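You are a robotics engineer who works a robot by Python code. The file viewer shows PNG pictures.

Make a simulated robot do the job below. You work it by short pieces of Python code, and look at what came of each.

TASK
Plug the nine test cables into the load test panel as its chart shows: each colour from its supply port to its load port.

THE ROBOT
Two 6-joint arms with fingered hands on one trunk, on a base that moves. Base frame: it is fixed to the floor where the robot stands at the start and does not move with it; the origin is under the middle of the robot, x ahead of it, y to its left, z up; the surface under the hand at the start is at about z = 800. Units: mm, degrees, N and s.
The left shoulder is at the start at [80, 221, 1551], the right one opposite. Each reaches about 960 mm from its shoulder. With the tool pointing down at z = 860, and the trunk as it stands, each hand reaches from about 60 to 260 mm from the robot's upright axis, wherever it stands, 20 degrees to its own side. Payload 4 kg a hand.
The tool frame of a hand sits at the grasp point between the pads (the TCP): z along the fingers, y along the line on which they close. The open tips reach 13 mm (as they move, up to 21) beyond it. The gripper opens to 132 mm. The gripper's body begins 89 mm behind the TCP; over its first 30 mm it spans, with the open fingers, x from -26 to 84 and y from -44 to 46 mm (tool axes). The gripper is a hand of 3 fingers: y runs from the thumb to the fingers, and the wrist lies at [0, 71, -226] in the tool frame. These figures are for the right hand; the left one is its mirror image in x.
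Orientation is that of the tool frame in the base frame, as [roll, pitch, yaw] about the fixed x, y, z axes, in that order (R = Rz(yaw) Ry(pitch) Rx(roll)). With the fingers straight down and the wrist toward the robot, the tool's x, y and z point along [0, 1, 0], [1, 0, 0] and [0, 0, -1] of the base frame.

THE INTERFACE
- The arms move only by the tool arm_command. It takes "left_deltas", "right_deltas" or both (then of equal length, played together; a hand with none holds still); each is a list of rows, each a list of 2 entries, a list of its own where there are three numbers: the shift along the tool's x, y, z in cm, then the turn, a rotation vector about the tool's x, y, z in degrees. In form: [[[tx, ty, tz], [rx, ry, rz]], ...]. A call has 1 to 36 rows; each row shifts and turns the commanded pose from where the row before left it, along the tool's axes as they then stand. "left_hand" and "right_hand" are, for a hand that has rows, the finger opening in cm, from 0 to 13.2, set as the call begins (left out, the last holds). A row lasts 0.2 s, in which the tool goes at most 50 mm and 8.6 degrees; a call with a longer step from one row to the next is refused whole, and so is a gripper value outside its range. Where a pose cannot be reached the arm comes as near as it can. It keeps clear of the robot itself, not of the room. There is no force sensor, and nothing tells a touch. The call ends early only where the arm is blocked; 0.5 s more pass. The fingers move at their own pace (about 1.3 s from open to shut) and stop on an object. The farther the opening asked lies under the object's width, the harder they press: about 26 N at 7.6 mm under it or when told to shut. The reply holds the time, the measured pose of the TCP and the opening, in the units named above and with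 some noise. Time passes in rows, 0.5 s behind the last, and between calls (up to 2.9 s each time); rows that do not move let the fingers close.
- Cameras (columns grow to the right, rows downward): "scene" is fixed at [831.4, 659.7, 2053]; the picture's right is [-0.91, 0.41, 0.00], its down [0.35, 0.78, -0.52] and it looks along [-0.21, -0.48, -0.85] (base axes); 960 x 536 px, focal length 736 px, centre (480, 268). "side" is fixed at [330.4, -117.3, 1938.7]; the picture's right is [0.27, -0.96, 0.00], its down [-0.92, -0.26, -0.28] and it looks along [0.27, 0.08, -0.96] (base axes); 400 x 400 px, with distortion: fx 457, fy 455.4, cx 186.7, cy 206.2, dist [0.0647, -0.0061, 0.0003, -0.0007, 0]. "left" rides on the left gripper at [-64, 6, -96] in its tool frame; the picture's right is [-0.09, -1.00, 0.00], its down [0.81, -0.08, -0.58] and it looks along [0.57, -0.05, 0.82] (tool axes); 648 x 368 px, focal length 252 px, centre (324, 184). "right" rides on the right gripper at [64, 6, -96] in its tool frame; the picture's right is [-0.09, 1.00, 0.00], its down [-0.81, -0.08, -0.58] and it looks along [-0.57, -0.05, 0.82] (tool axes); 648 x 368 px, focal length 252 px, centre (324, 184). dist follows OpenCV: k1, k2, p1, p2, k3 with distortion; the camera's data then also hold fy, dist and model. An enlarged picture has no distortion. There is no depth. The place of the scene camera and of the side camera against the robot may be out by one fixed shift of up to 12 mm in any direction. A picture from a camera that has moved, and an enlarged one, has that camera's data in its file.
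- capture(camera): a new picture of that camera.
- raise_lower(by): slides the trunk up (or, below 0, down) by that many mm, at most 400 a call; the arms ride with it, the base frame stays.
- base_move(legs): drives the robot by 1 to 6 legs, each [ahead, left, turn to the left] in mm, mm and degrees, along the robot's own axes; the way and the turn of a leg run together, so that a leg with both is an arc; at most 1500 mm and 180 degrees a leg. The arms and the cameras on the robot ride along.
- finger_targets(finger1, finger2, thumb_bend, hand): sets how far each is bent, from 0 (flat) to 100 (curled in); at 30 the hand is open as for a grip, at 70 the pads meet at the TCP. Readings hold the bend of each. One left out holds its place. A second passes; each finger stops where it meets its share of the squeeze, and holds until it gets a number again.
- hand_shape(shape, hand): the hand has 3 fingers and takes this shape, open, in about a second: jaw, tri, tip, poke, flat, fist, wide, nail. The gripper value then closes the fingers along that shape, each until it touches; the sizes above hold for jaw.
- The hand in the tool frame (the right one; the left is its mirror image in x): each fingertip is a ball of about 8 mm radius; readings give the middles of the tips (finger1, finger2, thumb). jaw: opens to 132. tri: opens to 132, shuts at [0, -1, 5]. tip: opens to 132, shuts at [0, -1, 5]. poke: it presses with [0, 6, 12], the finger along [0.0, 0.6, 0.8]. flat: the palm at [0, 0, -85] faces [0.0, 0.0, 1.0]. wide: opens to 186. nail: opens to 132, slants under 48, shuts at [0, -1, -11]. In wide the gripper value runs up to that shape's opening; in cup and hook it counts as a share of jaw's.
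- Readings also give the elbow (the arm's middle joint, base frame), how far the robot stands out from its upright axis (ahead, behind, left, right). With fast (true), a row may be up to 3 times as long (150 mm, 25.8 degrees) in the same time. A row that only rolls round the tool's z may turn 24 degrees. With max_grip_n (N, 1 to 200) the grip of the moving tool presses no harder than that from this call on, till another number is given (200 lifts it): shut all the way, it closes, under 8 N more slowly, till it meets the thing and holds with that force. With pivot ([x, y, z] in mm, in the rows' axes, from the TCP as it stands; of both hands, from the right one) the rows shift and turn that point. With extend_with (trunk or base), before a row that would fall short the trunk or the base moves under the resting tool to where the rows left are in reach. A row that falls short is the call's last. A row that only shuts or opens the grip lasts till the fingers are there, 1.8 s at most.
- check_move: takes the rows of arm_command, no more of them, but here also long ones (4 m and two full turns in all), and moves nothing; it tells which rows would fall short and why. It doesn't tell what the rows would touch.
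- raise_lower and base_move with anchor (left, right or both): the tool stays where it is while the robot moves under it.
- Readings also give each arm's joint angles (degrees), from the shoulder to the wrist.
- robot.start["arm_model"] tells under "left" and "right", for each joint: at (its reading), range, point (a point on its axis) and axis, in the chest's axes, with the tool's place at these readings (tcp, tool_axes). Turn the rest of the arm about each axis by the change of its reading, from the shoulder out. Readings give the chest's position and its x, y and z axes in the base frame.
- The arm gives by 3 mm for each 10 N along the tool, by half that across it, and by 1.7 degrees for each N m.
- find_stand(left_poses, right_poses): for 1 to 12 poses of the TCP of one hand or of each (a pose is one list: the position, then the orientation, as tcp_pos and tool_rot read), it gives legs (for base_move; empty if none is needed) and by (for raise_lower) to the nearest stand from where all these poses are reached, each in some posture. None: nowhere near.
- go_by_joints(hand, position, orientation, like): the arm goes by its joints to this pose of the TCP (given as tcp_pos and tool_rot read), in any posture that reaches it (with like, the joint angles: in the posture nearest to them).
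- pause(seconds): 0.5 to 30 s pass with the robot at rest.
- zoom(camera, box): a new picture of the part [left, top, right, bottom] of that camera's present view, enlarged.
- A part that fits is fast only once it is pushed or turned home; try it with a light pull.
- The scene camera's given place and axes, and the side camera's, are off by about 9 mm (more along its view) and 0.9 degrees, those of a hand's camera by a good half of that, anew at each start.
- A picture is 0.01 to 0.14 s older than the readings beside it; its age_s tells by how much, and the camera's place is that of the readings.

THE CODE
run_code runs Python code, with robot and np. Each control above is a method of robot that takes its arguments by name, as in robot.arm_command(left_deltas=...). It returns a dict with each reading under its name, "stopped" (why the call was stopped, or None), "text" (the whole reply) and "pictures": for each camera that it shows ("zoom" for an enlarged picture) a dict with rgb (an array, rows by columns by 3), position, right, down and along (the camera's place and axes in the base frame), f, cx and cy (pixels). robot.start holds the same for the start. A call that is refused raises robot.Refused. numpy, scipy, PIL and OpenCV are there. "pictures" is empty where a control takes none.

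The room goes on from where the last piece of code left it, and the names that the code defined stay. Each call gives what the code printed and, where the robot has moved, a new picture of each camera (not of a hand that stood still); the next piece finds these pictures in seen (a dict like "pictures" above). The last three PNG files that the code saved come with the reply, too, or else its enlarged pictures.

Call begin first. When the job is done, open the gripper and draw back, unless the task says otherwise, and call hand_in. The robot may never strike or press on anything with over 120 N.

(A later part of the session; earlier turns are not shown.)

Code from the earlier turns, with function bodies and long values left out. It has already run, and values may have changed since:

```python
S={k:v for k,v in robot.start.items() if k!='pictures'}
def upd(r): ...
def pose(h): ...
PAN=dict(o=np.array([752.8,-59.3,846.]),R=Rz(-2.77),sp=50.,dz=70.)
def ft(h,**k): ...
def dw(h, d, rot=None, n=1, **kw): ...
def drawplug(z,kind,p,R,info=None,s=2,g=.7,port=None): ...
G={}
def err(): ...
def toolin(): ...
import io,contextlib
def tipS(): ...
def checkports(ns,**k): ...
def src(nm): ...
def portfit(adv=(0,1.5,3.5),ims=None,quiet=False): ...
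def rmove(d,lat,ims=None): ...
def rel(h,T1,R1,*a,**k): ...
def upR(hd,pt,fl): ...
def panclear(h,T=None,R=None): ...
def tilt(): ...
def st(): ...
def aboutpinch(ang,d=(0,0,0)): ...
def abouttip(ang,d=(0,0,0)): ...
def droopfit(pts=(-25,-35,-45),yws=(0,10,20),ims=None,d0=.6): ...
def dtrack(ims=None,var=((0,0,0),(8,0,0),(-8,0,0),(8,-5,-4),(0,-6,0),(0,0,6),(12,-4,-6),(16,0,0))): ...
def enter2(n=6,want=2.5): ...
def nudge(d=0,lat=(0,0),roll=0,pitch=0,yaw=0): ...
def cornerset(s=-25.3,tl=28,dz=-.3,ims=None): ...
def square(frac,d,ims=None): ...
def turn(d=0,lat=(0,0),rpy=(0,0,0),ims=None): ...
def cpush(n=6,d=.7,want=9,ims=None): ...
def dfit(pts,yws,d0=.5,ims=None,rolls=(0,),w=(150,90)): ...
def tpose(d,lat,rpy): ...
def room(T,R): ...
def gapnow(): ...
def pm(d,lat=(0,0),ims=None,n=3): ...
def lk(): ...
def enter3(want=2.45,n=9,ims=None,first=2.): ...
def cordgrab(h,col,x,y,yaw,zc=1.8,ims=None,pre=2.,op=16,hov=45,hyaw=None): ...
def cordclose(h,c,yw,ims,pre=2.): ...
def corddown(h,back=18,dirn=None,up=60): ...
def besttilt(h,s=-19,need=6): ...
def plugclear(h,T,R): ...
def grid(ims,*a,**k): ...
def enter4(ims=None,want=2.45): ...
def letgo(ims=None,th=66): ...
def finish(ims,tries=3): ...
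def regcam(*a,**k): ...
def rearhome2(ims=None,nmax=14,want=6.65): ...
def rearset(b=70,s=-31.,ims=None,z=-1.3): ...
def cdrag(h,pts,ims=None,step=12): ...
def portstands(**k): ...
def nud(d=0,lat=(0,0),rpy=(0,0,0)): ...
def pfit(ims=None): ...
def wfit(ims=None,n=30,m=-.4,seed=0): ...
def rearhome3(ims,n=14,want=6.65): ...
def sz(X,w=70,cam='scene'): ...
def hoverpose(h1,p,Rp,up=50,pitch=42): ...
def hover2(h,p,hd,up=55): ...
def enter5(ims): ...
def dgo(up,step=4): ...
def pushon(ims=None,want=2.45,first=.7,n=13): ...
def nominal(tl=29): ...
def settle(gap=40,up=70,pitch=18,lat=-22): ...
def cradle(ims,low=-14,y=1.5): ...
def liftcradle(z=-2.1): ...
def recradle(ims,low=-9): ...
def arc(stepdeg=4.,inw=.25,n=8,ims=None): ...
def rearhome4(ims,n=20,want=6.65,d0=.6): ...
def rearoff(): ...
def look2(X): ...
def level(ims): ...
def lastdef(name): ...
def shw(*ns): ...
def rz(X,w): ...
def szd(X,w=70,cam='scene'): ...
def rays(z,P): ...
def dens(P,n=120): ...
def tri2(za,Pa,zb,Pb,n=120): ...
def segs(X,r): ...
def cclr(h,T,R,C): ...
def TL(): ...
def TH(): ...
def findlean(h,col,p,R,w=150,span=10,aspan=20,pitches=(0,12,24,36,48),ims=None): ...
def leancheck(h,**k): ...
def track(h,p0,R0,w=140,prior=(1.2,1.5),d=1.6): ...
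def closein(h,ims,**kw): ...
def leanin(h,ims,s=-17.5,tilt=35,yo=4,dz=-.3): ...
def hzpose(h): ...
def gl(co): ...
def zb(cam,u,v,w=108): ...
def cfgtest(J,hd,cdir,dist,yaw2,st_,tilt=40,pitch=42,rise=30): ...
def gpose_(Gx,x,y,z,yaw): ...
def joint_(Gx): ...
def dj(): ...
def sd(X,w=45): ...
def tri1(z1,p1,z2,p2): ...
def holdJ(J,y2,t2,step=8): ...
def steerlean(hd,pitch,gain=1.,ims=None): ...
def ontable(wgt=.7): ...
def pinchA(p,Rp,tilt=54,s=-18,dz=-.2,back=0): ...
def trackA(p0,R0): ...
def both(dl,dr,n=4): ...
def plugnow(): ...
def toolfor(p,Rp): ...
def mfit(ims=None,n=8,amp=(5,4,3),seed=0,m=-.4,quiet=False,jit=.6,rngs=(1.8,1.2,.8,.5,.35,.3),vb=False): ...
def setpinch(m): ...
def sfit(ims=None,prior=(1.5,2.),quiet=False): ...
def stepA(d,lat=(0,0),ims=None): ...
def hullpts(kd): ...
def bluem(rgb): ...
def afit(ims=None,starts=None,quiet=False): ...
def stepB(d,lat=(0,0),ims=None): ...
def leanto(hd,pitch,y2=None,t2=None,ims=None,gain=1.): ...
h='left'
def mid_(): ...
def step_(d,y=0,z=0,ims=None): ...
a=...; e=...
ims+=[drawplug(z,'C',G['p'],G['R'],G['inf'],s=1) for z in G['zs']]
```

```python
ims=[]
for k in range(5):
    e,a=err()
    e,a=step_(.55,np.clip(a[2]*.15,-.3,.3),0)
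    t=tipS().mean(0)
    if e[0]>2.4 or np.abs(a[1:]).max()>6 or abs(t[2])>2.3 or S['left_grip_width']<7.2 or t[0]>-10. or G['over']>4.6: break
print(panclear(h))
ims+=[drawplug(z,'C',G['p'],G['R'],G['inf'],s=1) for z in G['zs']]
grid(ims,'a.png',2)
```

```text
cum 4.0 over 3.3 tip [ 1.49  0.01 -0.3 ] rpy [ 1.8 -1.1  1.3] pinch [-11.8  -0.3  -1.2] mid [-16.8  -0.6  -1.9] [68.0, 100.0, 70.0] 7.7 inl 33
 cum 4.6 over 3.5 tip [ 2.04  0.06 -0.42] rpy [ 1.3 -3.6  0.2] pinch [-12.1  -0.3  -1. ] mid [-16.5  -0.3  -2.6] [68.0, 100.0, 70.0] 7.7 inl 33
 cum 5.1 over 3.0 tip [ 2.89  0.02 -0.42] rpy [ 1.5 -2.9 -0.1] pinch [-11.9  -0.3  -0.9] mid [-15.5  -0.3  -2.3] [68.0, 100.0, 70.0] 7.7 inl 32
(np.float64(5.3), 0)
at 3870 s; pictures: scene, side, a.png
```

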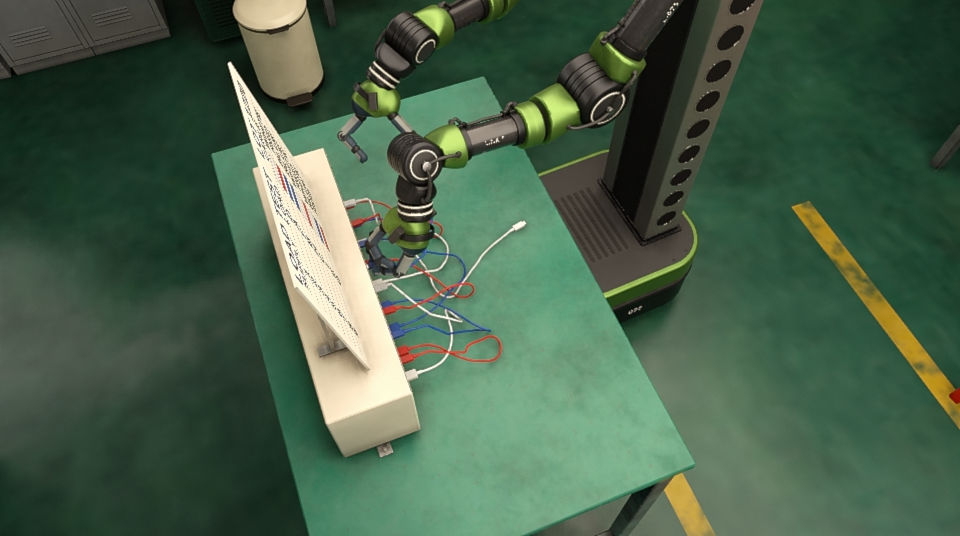

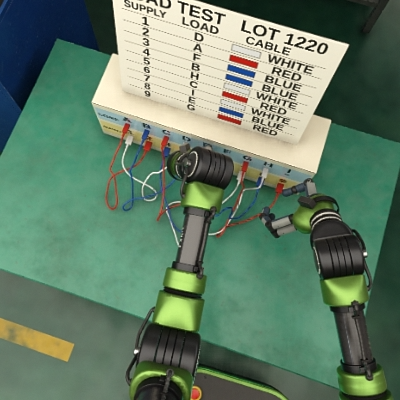

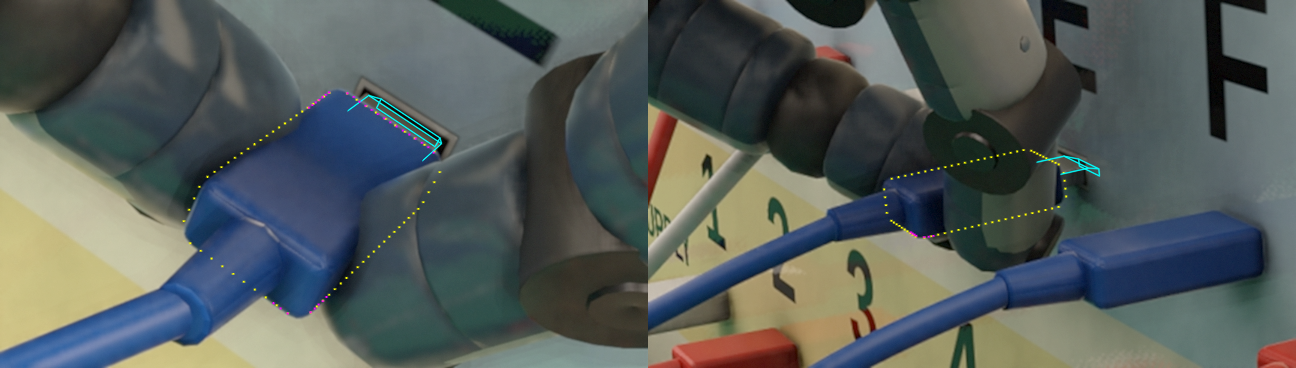

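```python
ims=[]
for k in range(6):
    e,a=err()
    e,a=step_(.55,np.clip(a[2]*.15,-.3,.3),np.clip(-a[1]*.08,0,.3))
    t=tipS().mean(0)
    if e[0]>6.6 or np.abs(a[1:]).max()>6 or abs(t[2])>2.3 or S['left_grip_width']<7.2 or t[0]>-10. or G['over']>4.6 or panclear(h)[0]<2: break
print(panclear(h))
ims+=[drawplug(z,'C',G['p'],G['R'],G['inf'],s=1) for z in G['zs']]
grid(ims,'a.png',2)
```

```text
cum 5.7 over 3.6 tip [ 2.82  0.02 -0.47] rpy [ 1.5 -2.7 -0.1] pinch [-11.9  -0.3  -1. ] mid [-15.5  -0.3  -2.3] [68.0, 100.0, 70.0] 7.7 inl 33
 cum 6.2 over 3.7 tip [ 3.69 -0.02 -0.14] rpy [ 1.7 -0.2 -0.5] pinch [-12.2  -0.4  -0.9] mid [-15.   -0.2  -1.1] [68.0, 100.0, 70.0] 7.7 inl 34
 cum 6.8 over 4.2 tip [ 4.2   0.12 -0.31] rpy [ 1.8 -0.6 -0.5] pinch [-12.7  -0.5  -0.5] mid [-15.   -0.2  -1. ] [68.0, 100.0, 70.0] 7.7 inl 34
 cum 7.3 over 4.0 tip [ 4.08  0.07 -0.3 ] rpy [ 1.7  0.3 -0.2] pinch [-12.   -0.6  -0.9] mid [-14.4  -0.4  -1.1] [68.0, 100.0, 70.0] 7.7 inl 34
 cum 7.9 over 4.1 tip [ 4.09 -0.11 -0.1 ] rpy [ 0.6 -3.4 -0.4] pinch [-11.6  -0.6  -1.1] mid [-13.9  -0.6  -2.2] [68.0, 100.0, 70.0] 7.7 inl 30
 cum 8.4 over 4.4 tip [ 4.17 -0.14 -0.15] rpy [ 1.4 -1.  -0.3] pinch [-11.6  -0.1  -1.7] mid [-13.9  -0.1  -2.2] [68.0, 100.0, 70.0] 7.7 inl 30
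(np.float64(4.0), 0)
at 3875 s; pictures: scene, side, a.png
```

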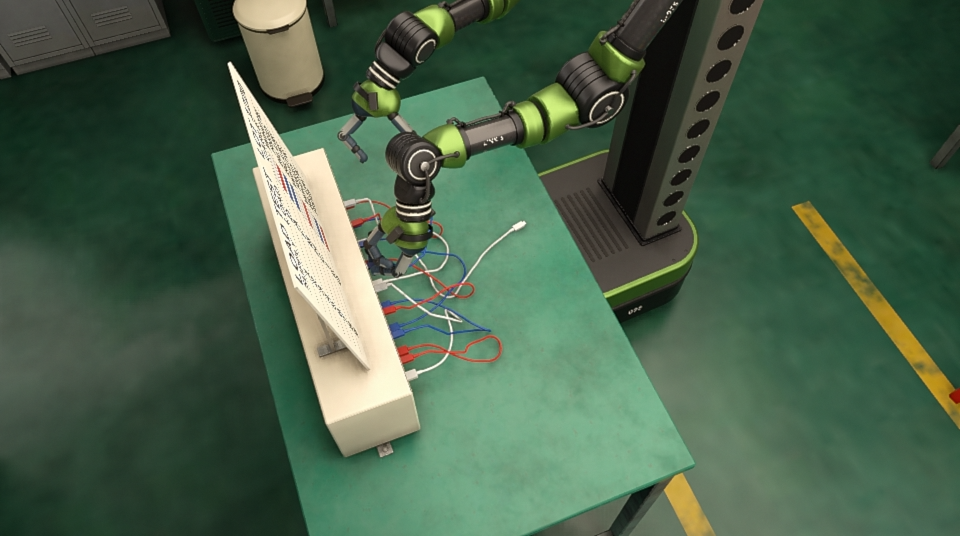

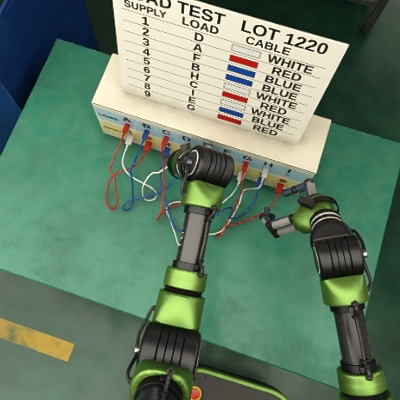

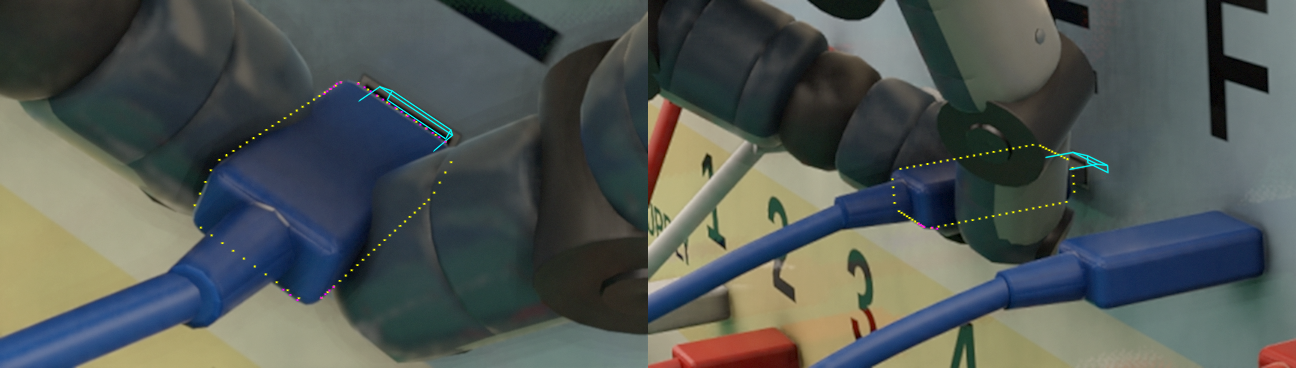

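```python
ims=[]
G['over']=3.8
cradle(ims,low=-3,y=0)
print(err())
grid(ims[-2:],'a.png',2)
```

```text
3 None []
 inl 93 tip [ 3.29 -0.48  0.19] rpy [-1.   0.1 -1.5] tips [[-29.5, -10.0, -3.2], [-29.8, 9.8, -2.2]]
 inl 91 tip [ 3.29 -0.44  0.16] rpy [-0.9  0.2 -1.4] tips [[-29.5, -10.0, -3.2], [-29.8, 9.8, -2.2]]
[70.0, 100.0, 70.0] [[-11.4, 6.9, 5.0], [12.1, -22.0, -44.0], [0.0, -9.3, 4.4]] 5.9 fingers
(array([ 3.29, -0.44,  0.16]), array([-0.93,  0.2 , -1.45]))
at 3879 s; pictures: scene, left, side, a.png
```

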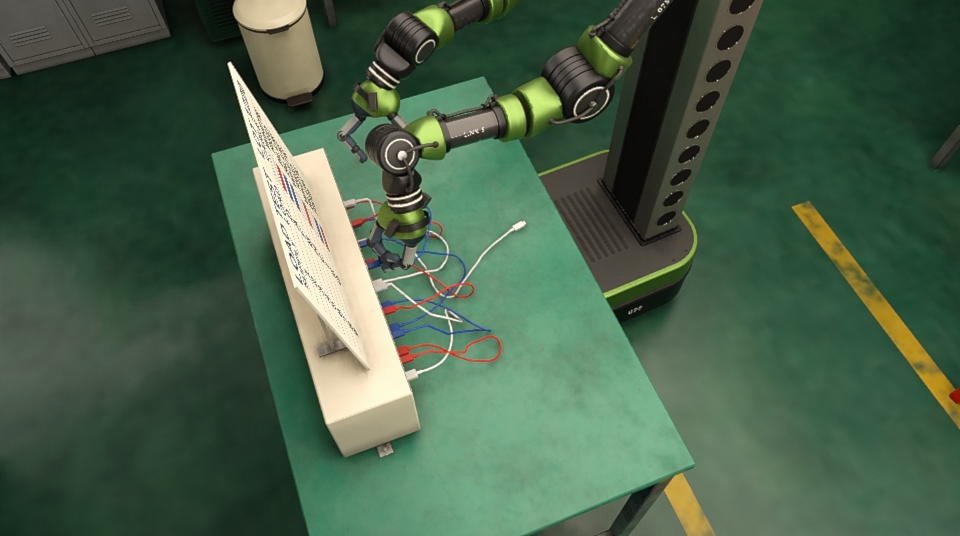

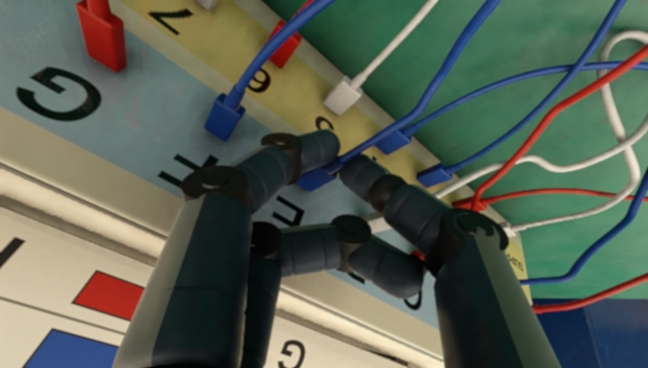

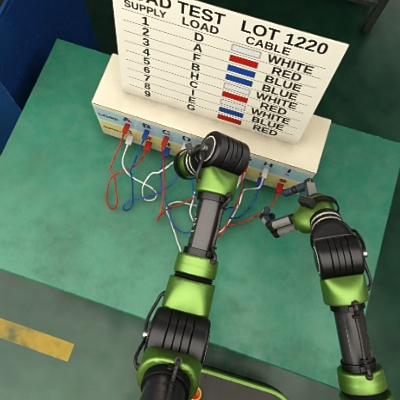

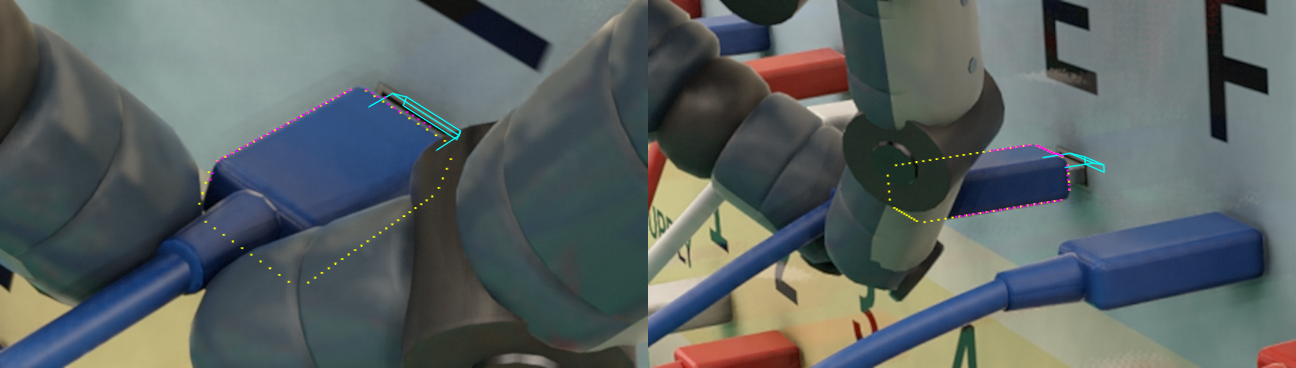

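```python
ims=[]
rel(h,G['T']+PAN['R']@[.4,0,.8],G['RT'],step=.7);portfit(adv=(0,))
G['t0']=toolin();G['cum']=0;G['lat']=np.zeros(2);G['over']=0
ok=rearhome4(ims);print(ok)
grid(ims[-2:],'a.png',2)
```

```text
inl 88 tip [ 3.28 -0.33  0.16] rpy [0.9 2.2 0.7] tips [[-29.8, -11.1, -3.1], [-29.3, 10.1, -2.2]]
d 0.6 lat [ 0.  -0.3] depth 3.79 rpy [0.7 2.7 0.7] tips [-29.9   0.2  -3.3] inl 87 over 0.3 gap 5.7
d 0.6 lat [ 0.  -0.3] depth 3.72 rpy [0.7 2.8 0.9] tips [-29.5   0.2  -3.5] inl 87 over 0.6 gap 5.7
False
at 3881 s; pictures: scene, side, a.png
```

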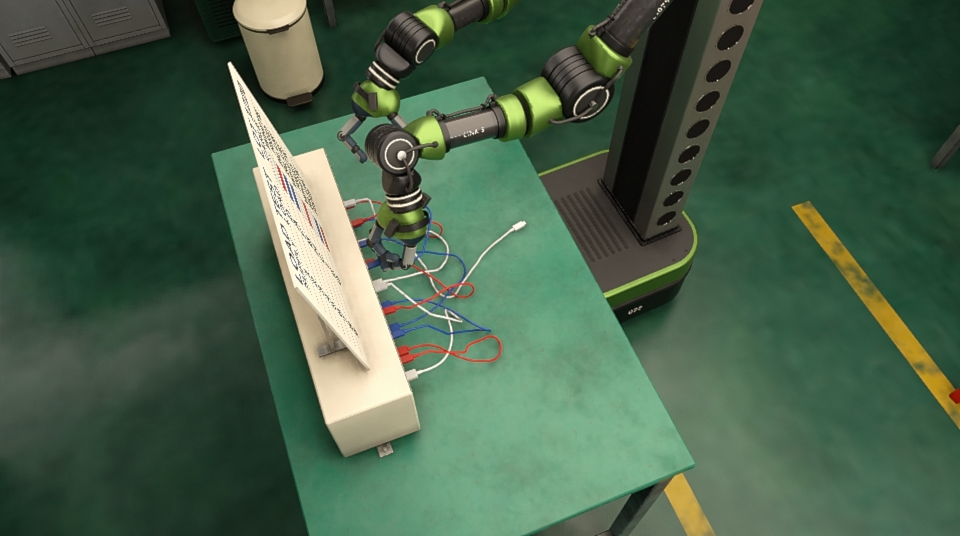

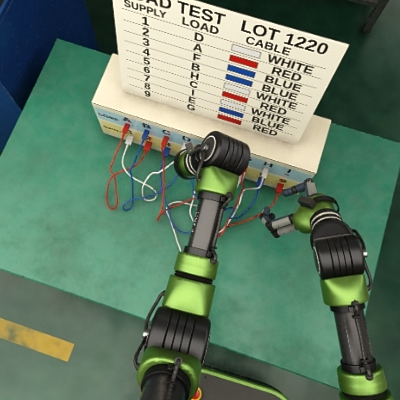

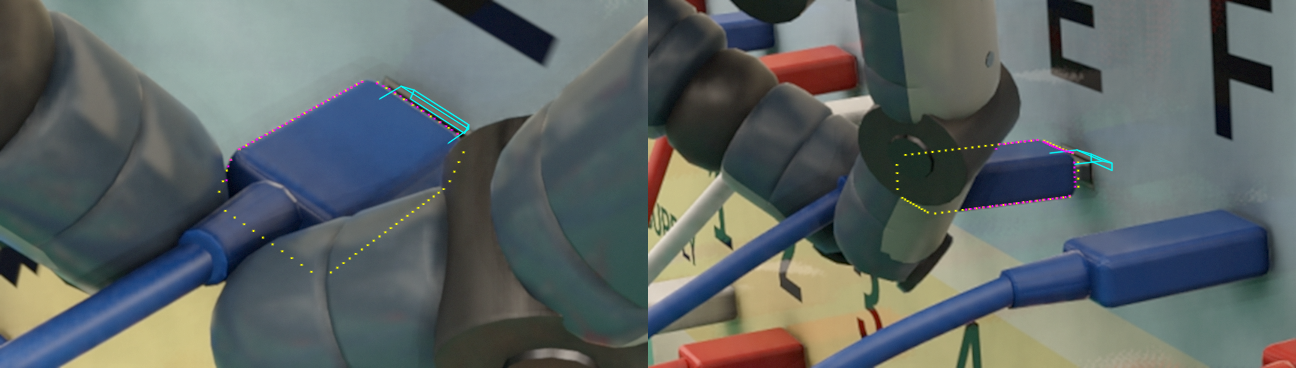

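```python
ims=[]
ft(h,finger1=66,thumb_bend=66)
portfit(adv=(0,));print(mid_())
rel(h,G['T']+PAN['R']@[-.8,0,1.3],G['RT'],step=.7)
portfit(adv=(0,));print(mid_())
ft(h,finger1=70,thumb_bend=70)
portfit(adv=(0,),ims=ims);print(mid_(),S['left_grip_width'])
grid(ims[-2:],'a.png',2)
```

```text
inl 75 tip [ 3.64 -0.01  0.02] rpy [-0.4  2.7  1.4] tips [[-25.1, -16.8, -2.4], [-31.3, 16.5, -4.1]]
[-31.14  -1.06  -1.6 ]
 inl 82 tip [ 3.82  0.01 -0.04] rpy [-0.6  2.7  1.4] tips [[-26.0, -16.0, -1.9], [-31.6, 16.6, -3.2]]
[-31.54  -0.57  -0.93]
 inl 90 tip [ 3.24 -0.38  0.21] rpy [0.3 2.6 0.6] tips [[-30.8, -9.0, -4.6], [-28.3, 10.2, -3.1]]
[-32.98  -0.15  -1.99] 4.5
at 3884 s; pictures: scene, side, a.png
```

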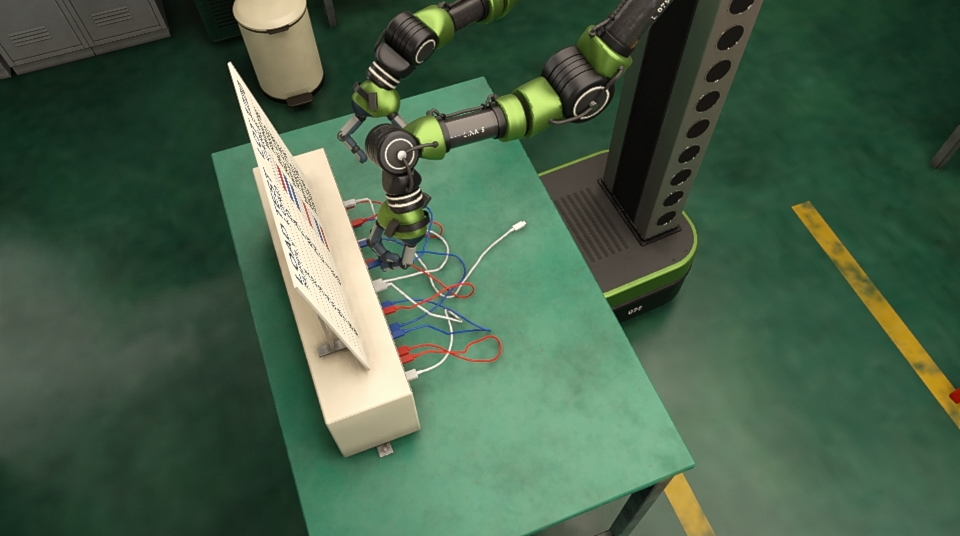

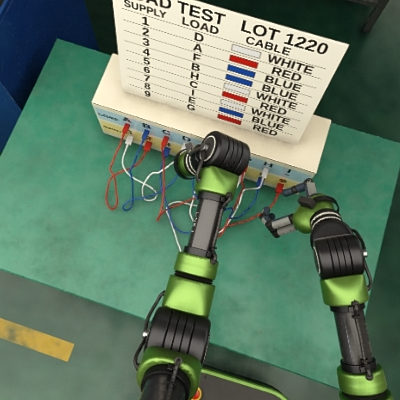

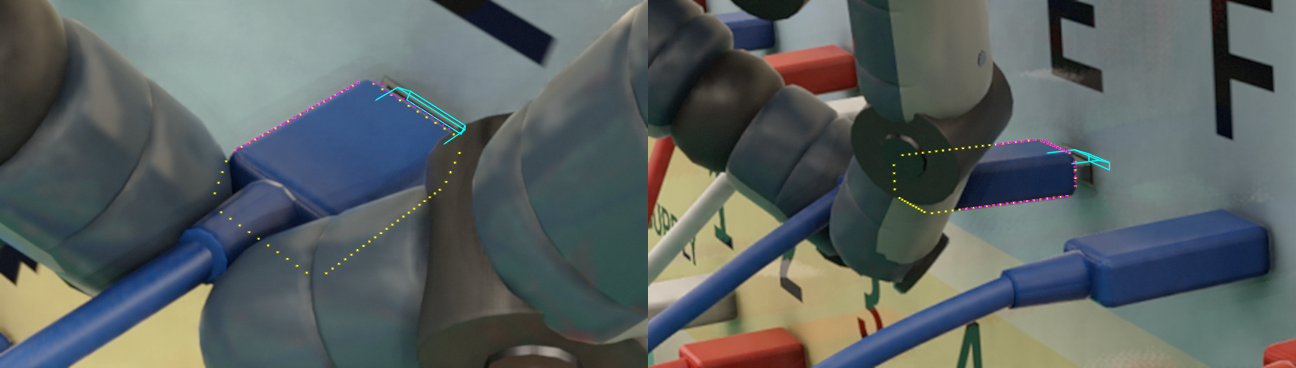

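```python
ims=[]
ft(h,finger1=66,thumb_bend=66)
portfit(adv=(0,))
rel(h,G['T']+PAN['R']@[-.8,0.3,3.2],G['RT'],step=.7)
portfit(adv=(0,));print(mid_())
ft(h,finger1=70,thumb_bend=70)
portfit(adv=(0,),ims=ims);print(mid_(),S['left_grip_width'])
grid(ims[-2:],'a.png',2)
```

```text
inl 74 tip [ 3.48 -0.17  0.08] rpy [-0.5  3.3  0.9] tips [[-24.8, -17.2, -2.7], [-32.0, 16.6, -5.9]]
 inl 84 tip [ 3.66 -0.12  0.04] rpy [-0.5  3.1  0.8] tips [[-26.9, -15.9, -0.4], [-33.3, 16.4, -2.5]]
[-33.    -0.39   0.56]
 inl 92 tip [ 3.18 -0.28  0.25] rpy [ 0.4  2.2 -0.4] tips [[-29.6, -10.5, -1.7], [-29.6, 9.9, -0.5]]
[-32.97  -0.32   0.48] 5.8
at 3888 s; pictures: scene, left, side, a.png
```

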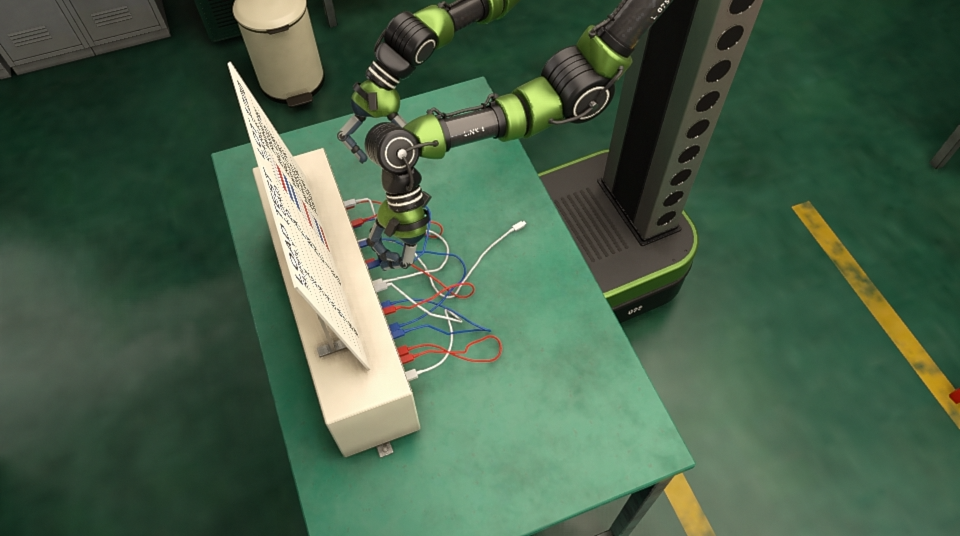

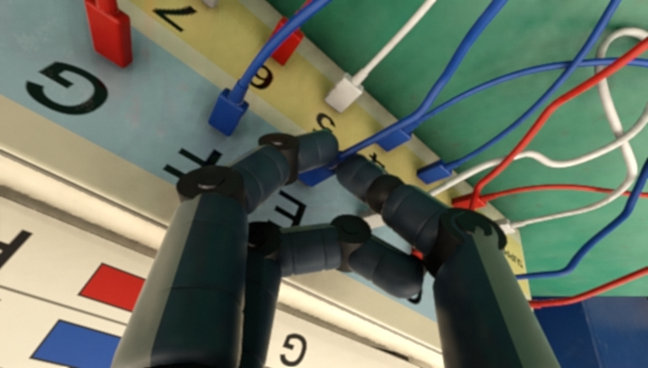

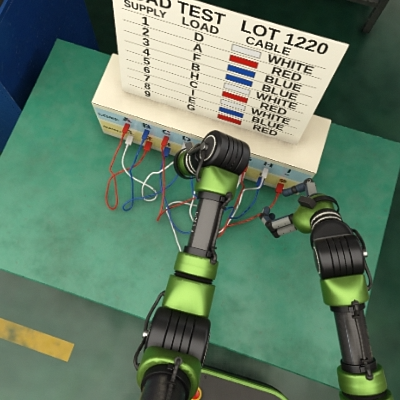

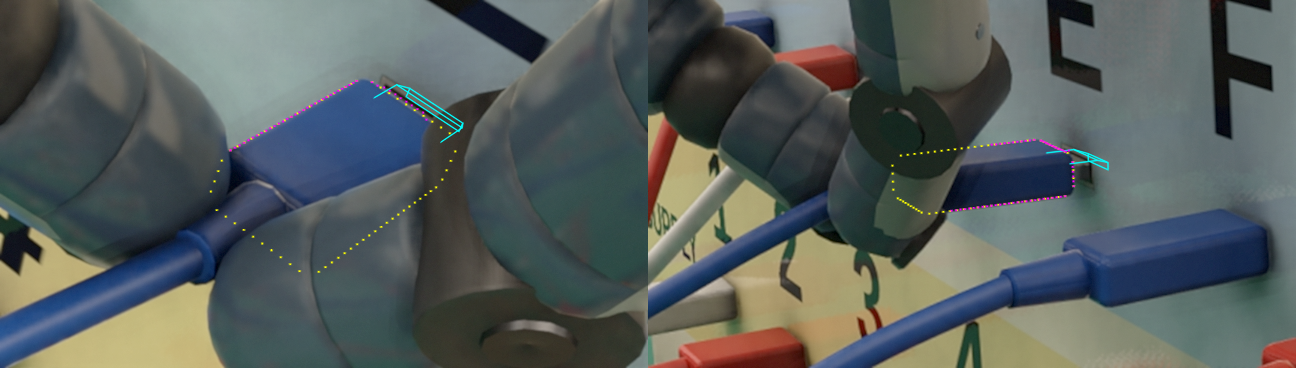

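```python
ims=[]
G['t0']=toolin();G['cum']=0;G['lat']=np.zeros(2);G['over']=0
ok=rearhome4(ims);print(ok)
grid(ims[-2:],'a.png',2)
```

```text
d 0.6 lat [-0.  -0.3] depth 3.21 rpy [-0.4 -3.9 -5. ] tips [-29.3  -2.2   3.2] inl 94 over -0.6 gap 9.2
False
at 3890 s; pictures: scene, side, a.png
```

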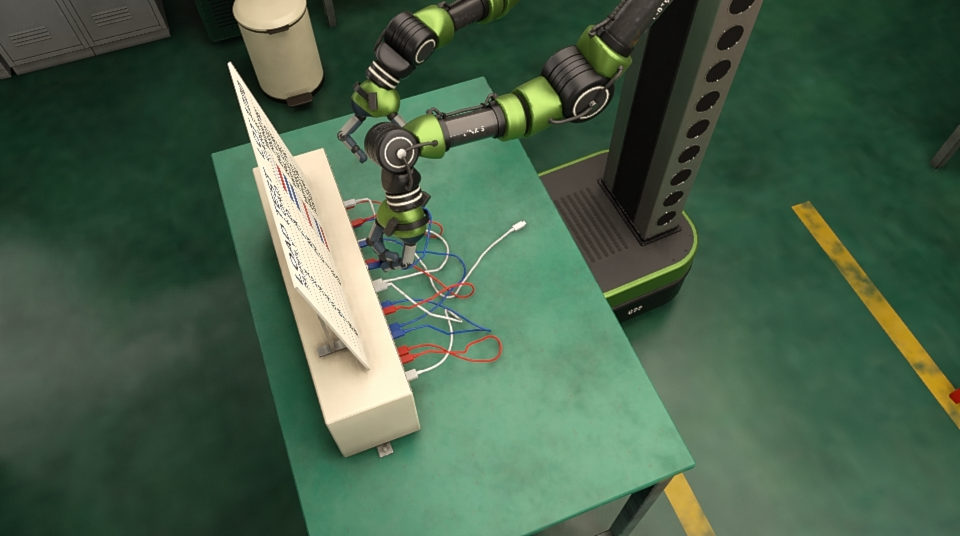

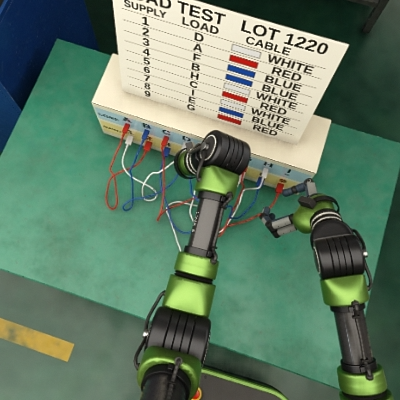

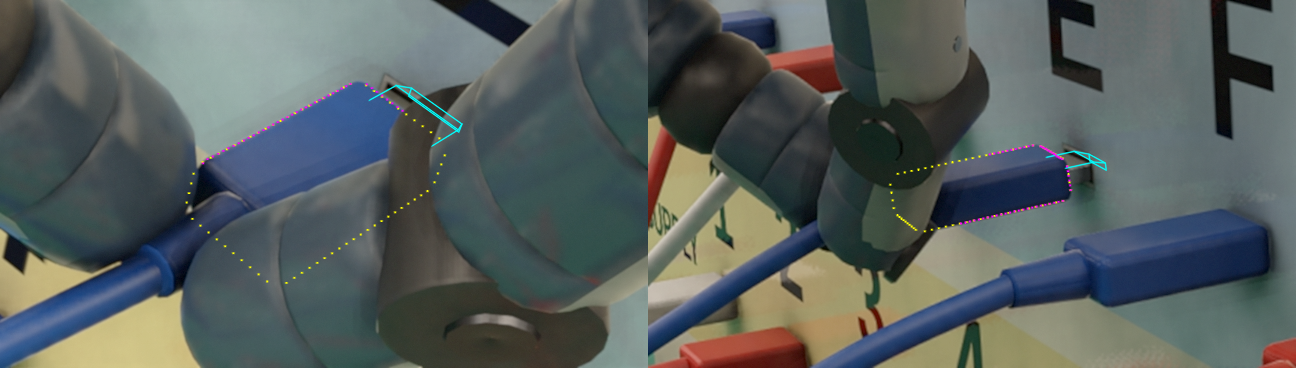

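```python
ims=[]
ft(h,finger1=66,thumb_bend=66)
portfit(adv=(0,));m=mid_();print(m)
rel(h,G['T']+PAN['R']@[-33.6-m[0],-.1-m[1],-1.9-m[2]],G['RT'],step=.7)
portfit(adv=(0,));print(mid_())
ft(h,finger1=70,thumb_bend=70);upd(robot.pause(seconds=.5))
portfit(adv=(0,),ims=ims);print(mid_(),S['left_grip_width'],S['left_bend'])
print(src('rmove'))
grid(ims[-2:],'a.png',2)
```

```text
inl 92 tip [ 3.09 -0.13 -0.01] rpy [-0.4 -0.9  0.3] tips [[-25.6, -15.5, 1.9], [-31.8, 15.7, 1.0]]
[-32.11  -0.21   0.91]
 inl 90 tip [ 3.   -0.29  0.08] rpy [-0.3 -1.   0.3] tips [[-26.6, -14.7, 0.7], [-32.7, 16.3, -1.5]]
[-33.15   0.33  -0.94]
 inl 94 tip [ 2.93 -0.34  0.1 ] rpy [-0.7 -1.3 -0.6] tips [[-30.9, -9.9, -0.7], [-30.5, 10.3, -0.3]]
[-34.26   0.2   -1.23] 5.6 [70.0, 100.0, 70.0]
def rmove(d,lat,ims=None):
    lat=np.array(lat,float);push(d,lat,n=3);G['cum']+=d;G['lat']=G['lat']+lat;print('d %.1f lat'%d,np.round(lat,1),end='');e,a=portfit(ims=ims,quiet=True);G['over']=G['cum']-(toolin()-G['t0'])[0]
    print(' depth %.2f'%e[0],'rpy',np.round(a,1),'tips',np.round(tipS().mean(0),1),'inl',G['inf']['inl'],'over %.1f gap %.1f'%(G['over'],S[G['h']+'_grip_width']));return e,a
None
at 3894 s; pictures: scene, side, a.png
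```

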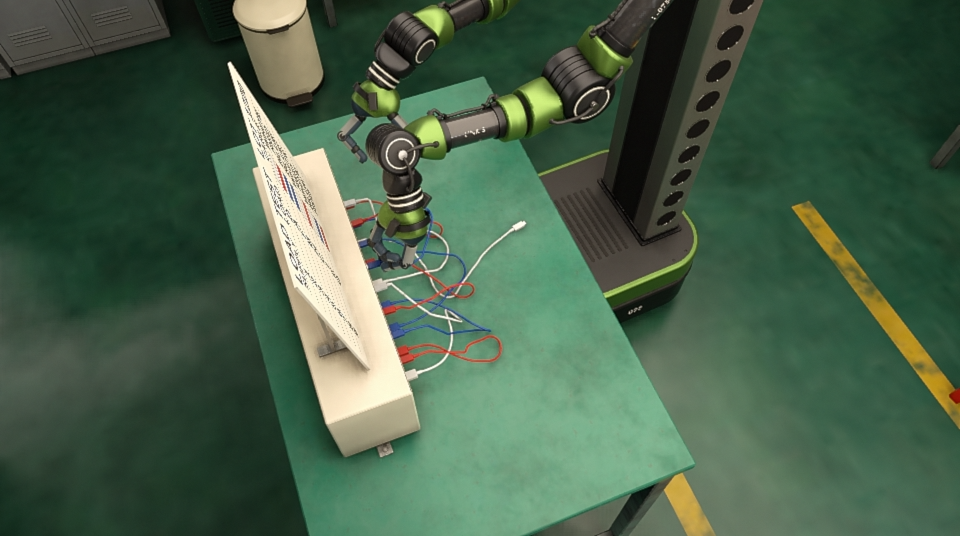

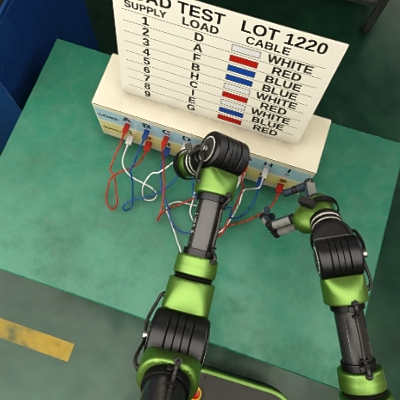

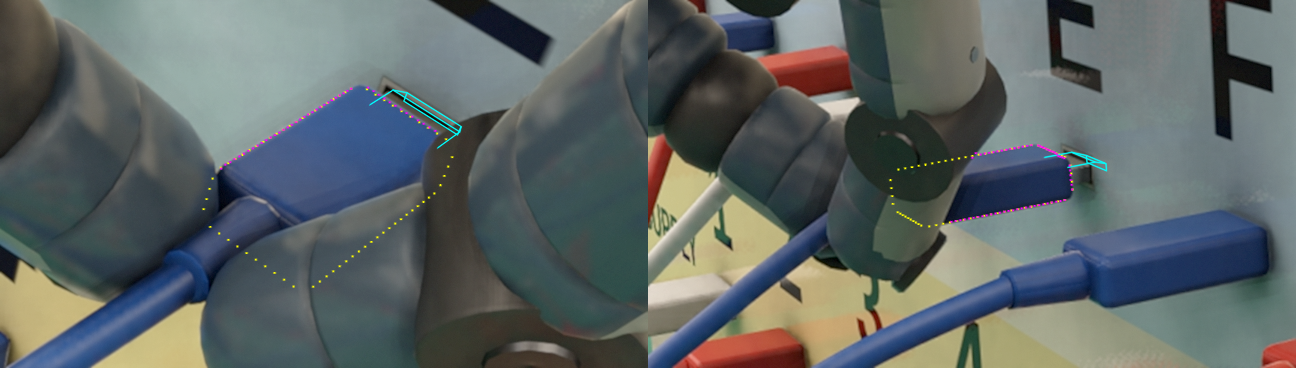

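```python
ims=[]
G['t0']=toolin();G['cum']=0;G['lat']=np.zeros(2);G['over']=0
ok=rearhome4(ims);print(ok)
grid(ims[-2:],'a.png',2)
```

```text
d 0.6 lat [-0.  0.] depth 2.90 rpy [-0.9 -1.4 -0.5] tips [-30.6   0.2  -0.5] inl 96 over 0.5 gap 5.6
d 0.6 lat [-0.  0.] depth 2.92 rpy [-1.  -1.6 -0.4] tips [-30.4  -0.   -0.5] inl 97 over 0.9 gap 5.5
d 0.6 lat [-0.   0.3] depth 2.89 rpy [-1.7 -1.5 -1.5] tips [-30.1  -0.1  -0.5] inl 95 over 1.2 gap 5.5
d 0.6 lat [-0.   0.3] depth 3.02 rpy [-0.3 -3.6 -1.4] tips [-29.5   0.2   1.1] inl 92 over 1.3 gap 5.3
d 0.6 lat [-0.   0.6] depth 2.96 rpy [-1.9 -2.1  0.8] tips [-28.7  -0.1   0.7] inl 90 over 2.3 gap 5.4
d 0.6 lat [0.  0.3] depth 2.99 rpy [-2.2 -1.7  0.6] tips [-28.7  -0.2   0.7] inl 96 over 2.9 gap 5.4
d 0.6 lat [0.  0.3] depth 2.99 rpy [-3.3  1.  -3.1] tips [-28.2  -0.   -1.4] inl 96 over 1.0 gap 6.3
d 0.6 lat [-0.4  0. ] depth 3.04 rpy [-0.1  1.1 -1.7] tips [-28.5   0.3  -1.8] inl 96 over 2.0 gap 5.9
d 0.6 lat [-0.  0.] depth 3.16 rpy [2.4 0.1 1.4] tips [-28.5   0.5  -0. ] inl 95 over 3.6 gap 4.4
d 0.6 lat [0. 0.] depth 3.18 rpy [2.2 0.4 1.5] tips [-28.5   0.5  -0.1] inl 90 over 4.1 gap 4.4
d 0.6 lat [0. 0.] depth 5.04 rpy [ 2.5 -1.1  0.9] tips [-29.2   0.3   0.4] inl 92 over 3.5 gap 4.0
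d 0.6 lat [0. 0.] depth 5.38 rpy [ 2.4 -0.8  1.1] tips [-28.6   0.8  -0.3] inl 92 over 3.2 gap 4.0
d 0.6 lat [0. 0.] depth 6.01 rpy [ 2.6 -0.6  1.2] tips [-28.8   0.9  -0.3] inl 93 over 3.3 gap 4.0
d 0.6 lat [0. 0.] depth 6.00 rpy [ 2.5 -0.8  1.1] tips [-28.6   0.8  -0. ] inl 67 over 3.7 gap 4.0
d 0.6 lat [0. 0.] depth 5.99 rpy [ 2.8 -1.   1. ] tips [-28.3   0.7  -0.1] inl 70 over 4.1 gap 3.9
d 0.6 lat [0. 0.] depth 6.80 rpy [ 2.9 -1.1  1. ] tips [-29.1   0.7  -0.2] inl 70 over 4.7 gap 4.1
True
at 3909 s; pictures: scene, left, side, a.png
```

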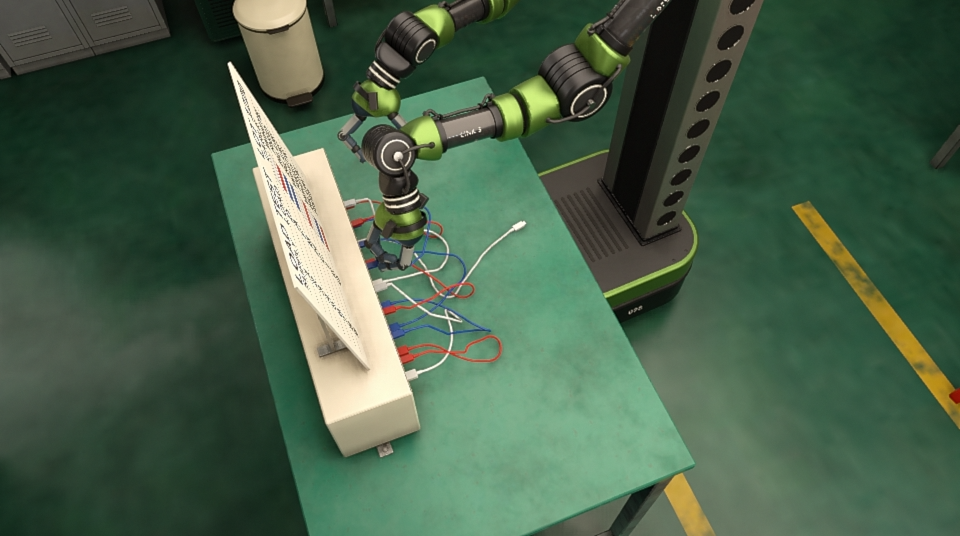

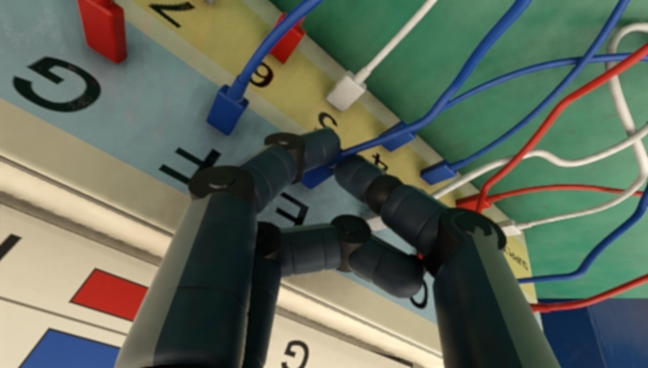

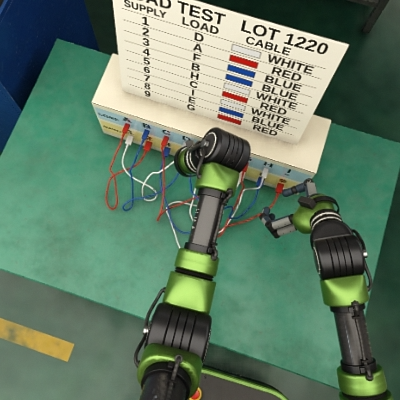

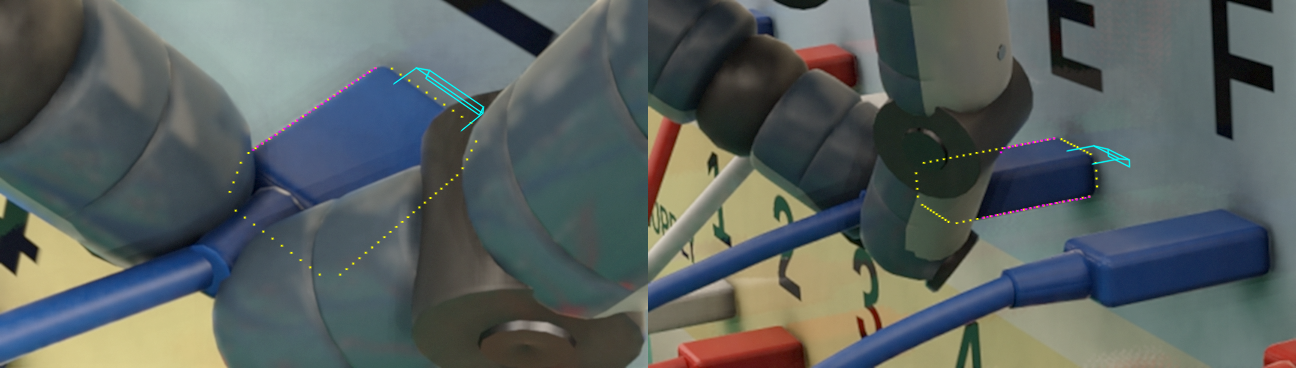

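```python
ims=[]
rmove(.6,(0,0))
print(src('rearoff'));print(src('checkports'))
ims+=rearoff()
grid(ims[-2:],'a.png',2)
```

```text
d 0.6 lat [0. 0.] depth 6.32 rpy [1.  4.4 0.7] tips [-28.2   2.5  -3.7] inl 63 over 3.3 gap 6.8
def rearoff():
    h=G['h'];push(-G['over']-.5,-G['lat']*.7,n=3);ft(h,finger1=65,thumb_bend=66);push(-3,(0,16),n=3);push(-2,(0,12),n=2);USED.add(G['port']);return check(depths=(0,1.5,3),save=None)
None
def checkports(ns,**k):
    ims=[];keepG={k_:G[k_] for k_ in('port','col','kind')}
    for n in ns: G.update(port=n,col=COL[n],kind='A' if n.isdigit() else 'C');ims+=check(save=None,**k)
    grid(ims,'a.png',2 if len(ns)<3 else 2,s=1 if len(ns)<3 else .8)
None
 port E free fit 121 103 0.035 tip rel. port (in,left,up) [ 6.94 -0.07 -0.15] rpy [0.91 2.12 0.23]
at 3915 s; pictures: scene, left, side, a.png
```

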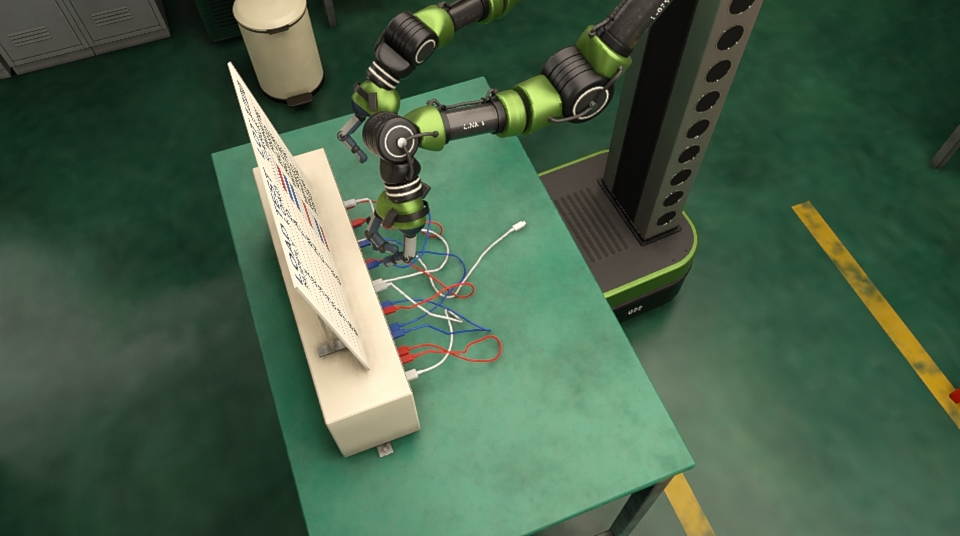

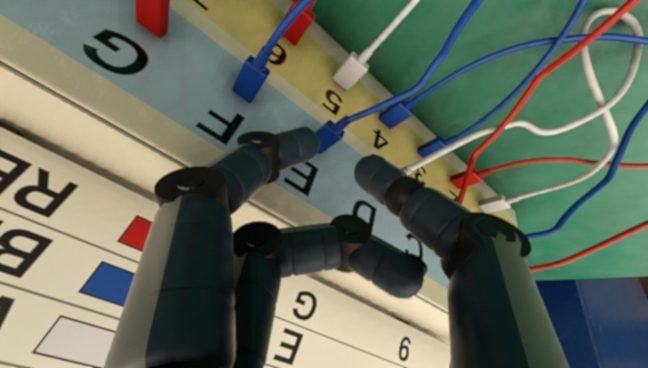

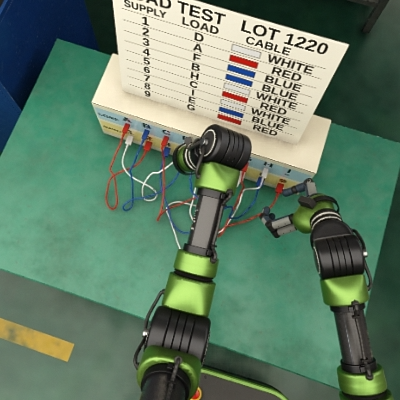

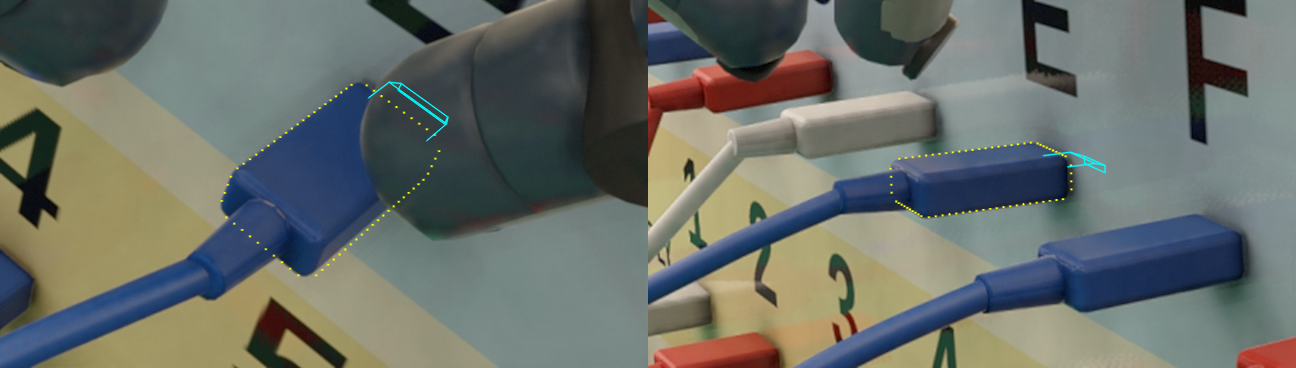

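```python
dw('left',[-10,0,22],n=3)
checkports('EFG')
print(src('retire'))
```

```text
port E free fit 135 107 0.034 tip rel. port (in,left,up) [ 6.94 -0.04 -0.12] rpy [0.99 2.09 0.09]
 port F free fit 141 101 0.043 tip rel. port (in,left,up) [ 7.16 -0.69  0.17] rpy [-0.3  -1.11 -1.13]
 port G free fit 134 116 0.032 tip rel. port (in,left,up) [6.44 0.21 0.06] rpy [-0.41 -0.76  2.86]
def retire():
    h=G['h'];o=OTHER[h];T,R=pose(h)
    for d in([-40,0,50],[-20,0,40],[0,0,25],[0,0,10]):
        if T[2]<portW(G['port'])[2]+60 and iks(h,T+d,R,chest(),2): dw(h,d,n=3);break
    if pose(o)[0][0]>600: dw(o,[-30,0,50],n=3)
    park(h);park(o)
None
at 3916 s; pictures: scene, left, side, a.png
```

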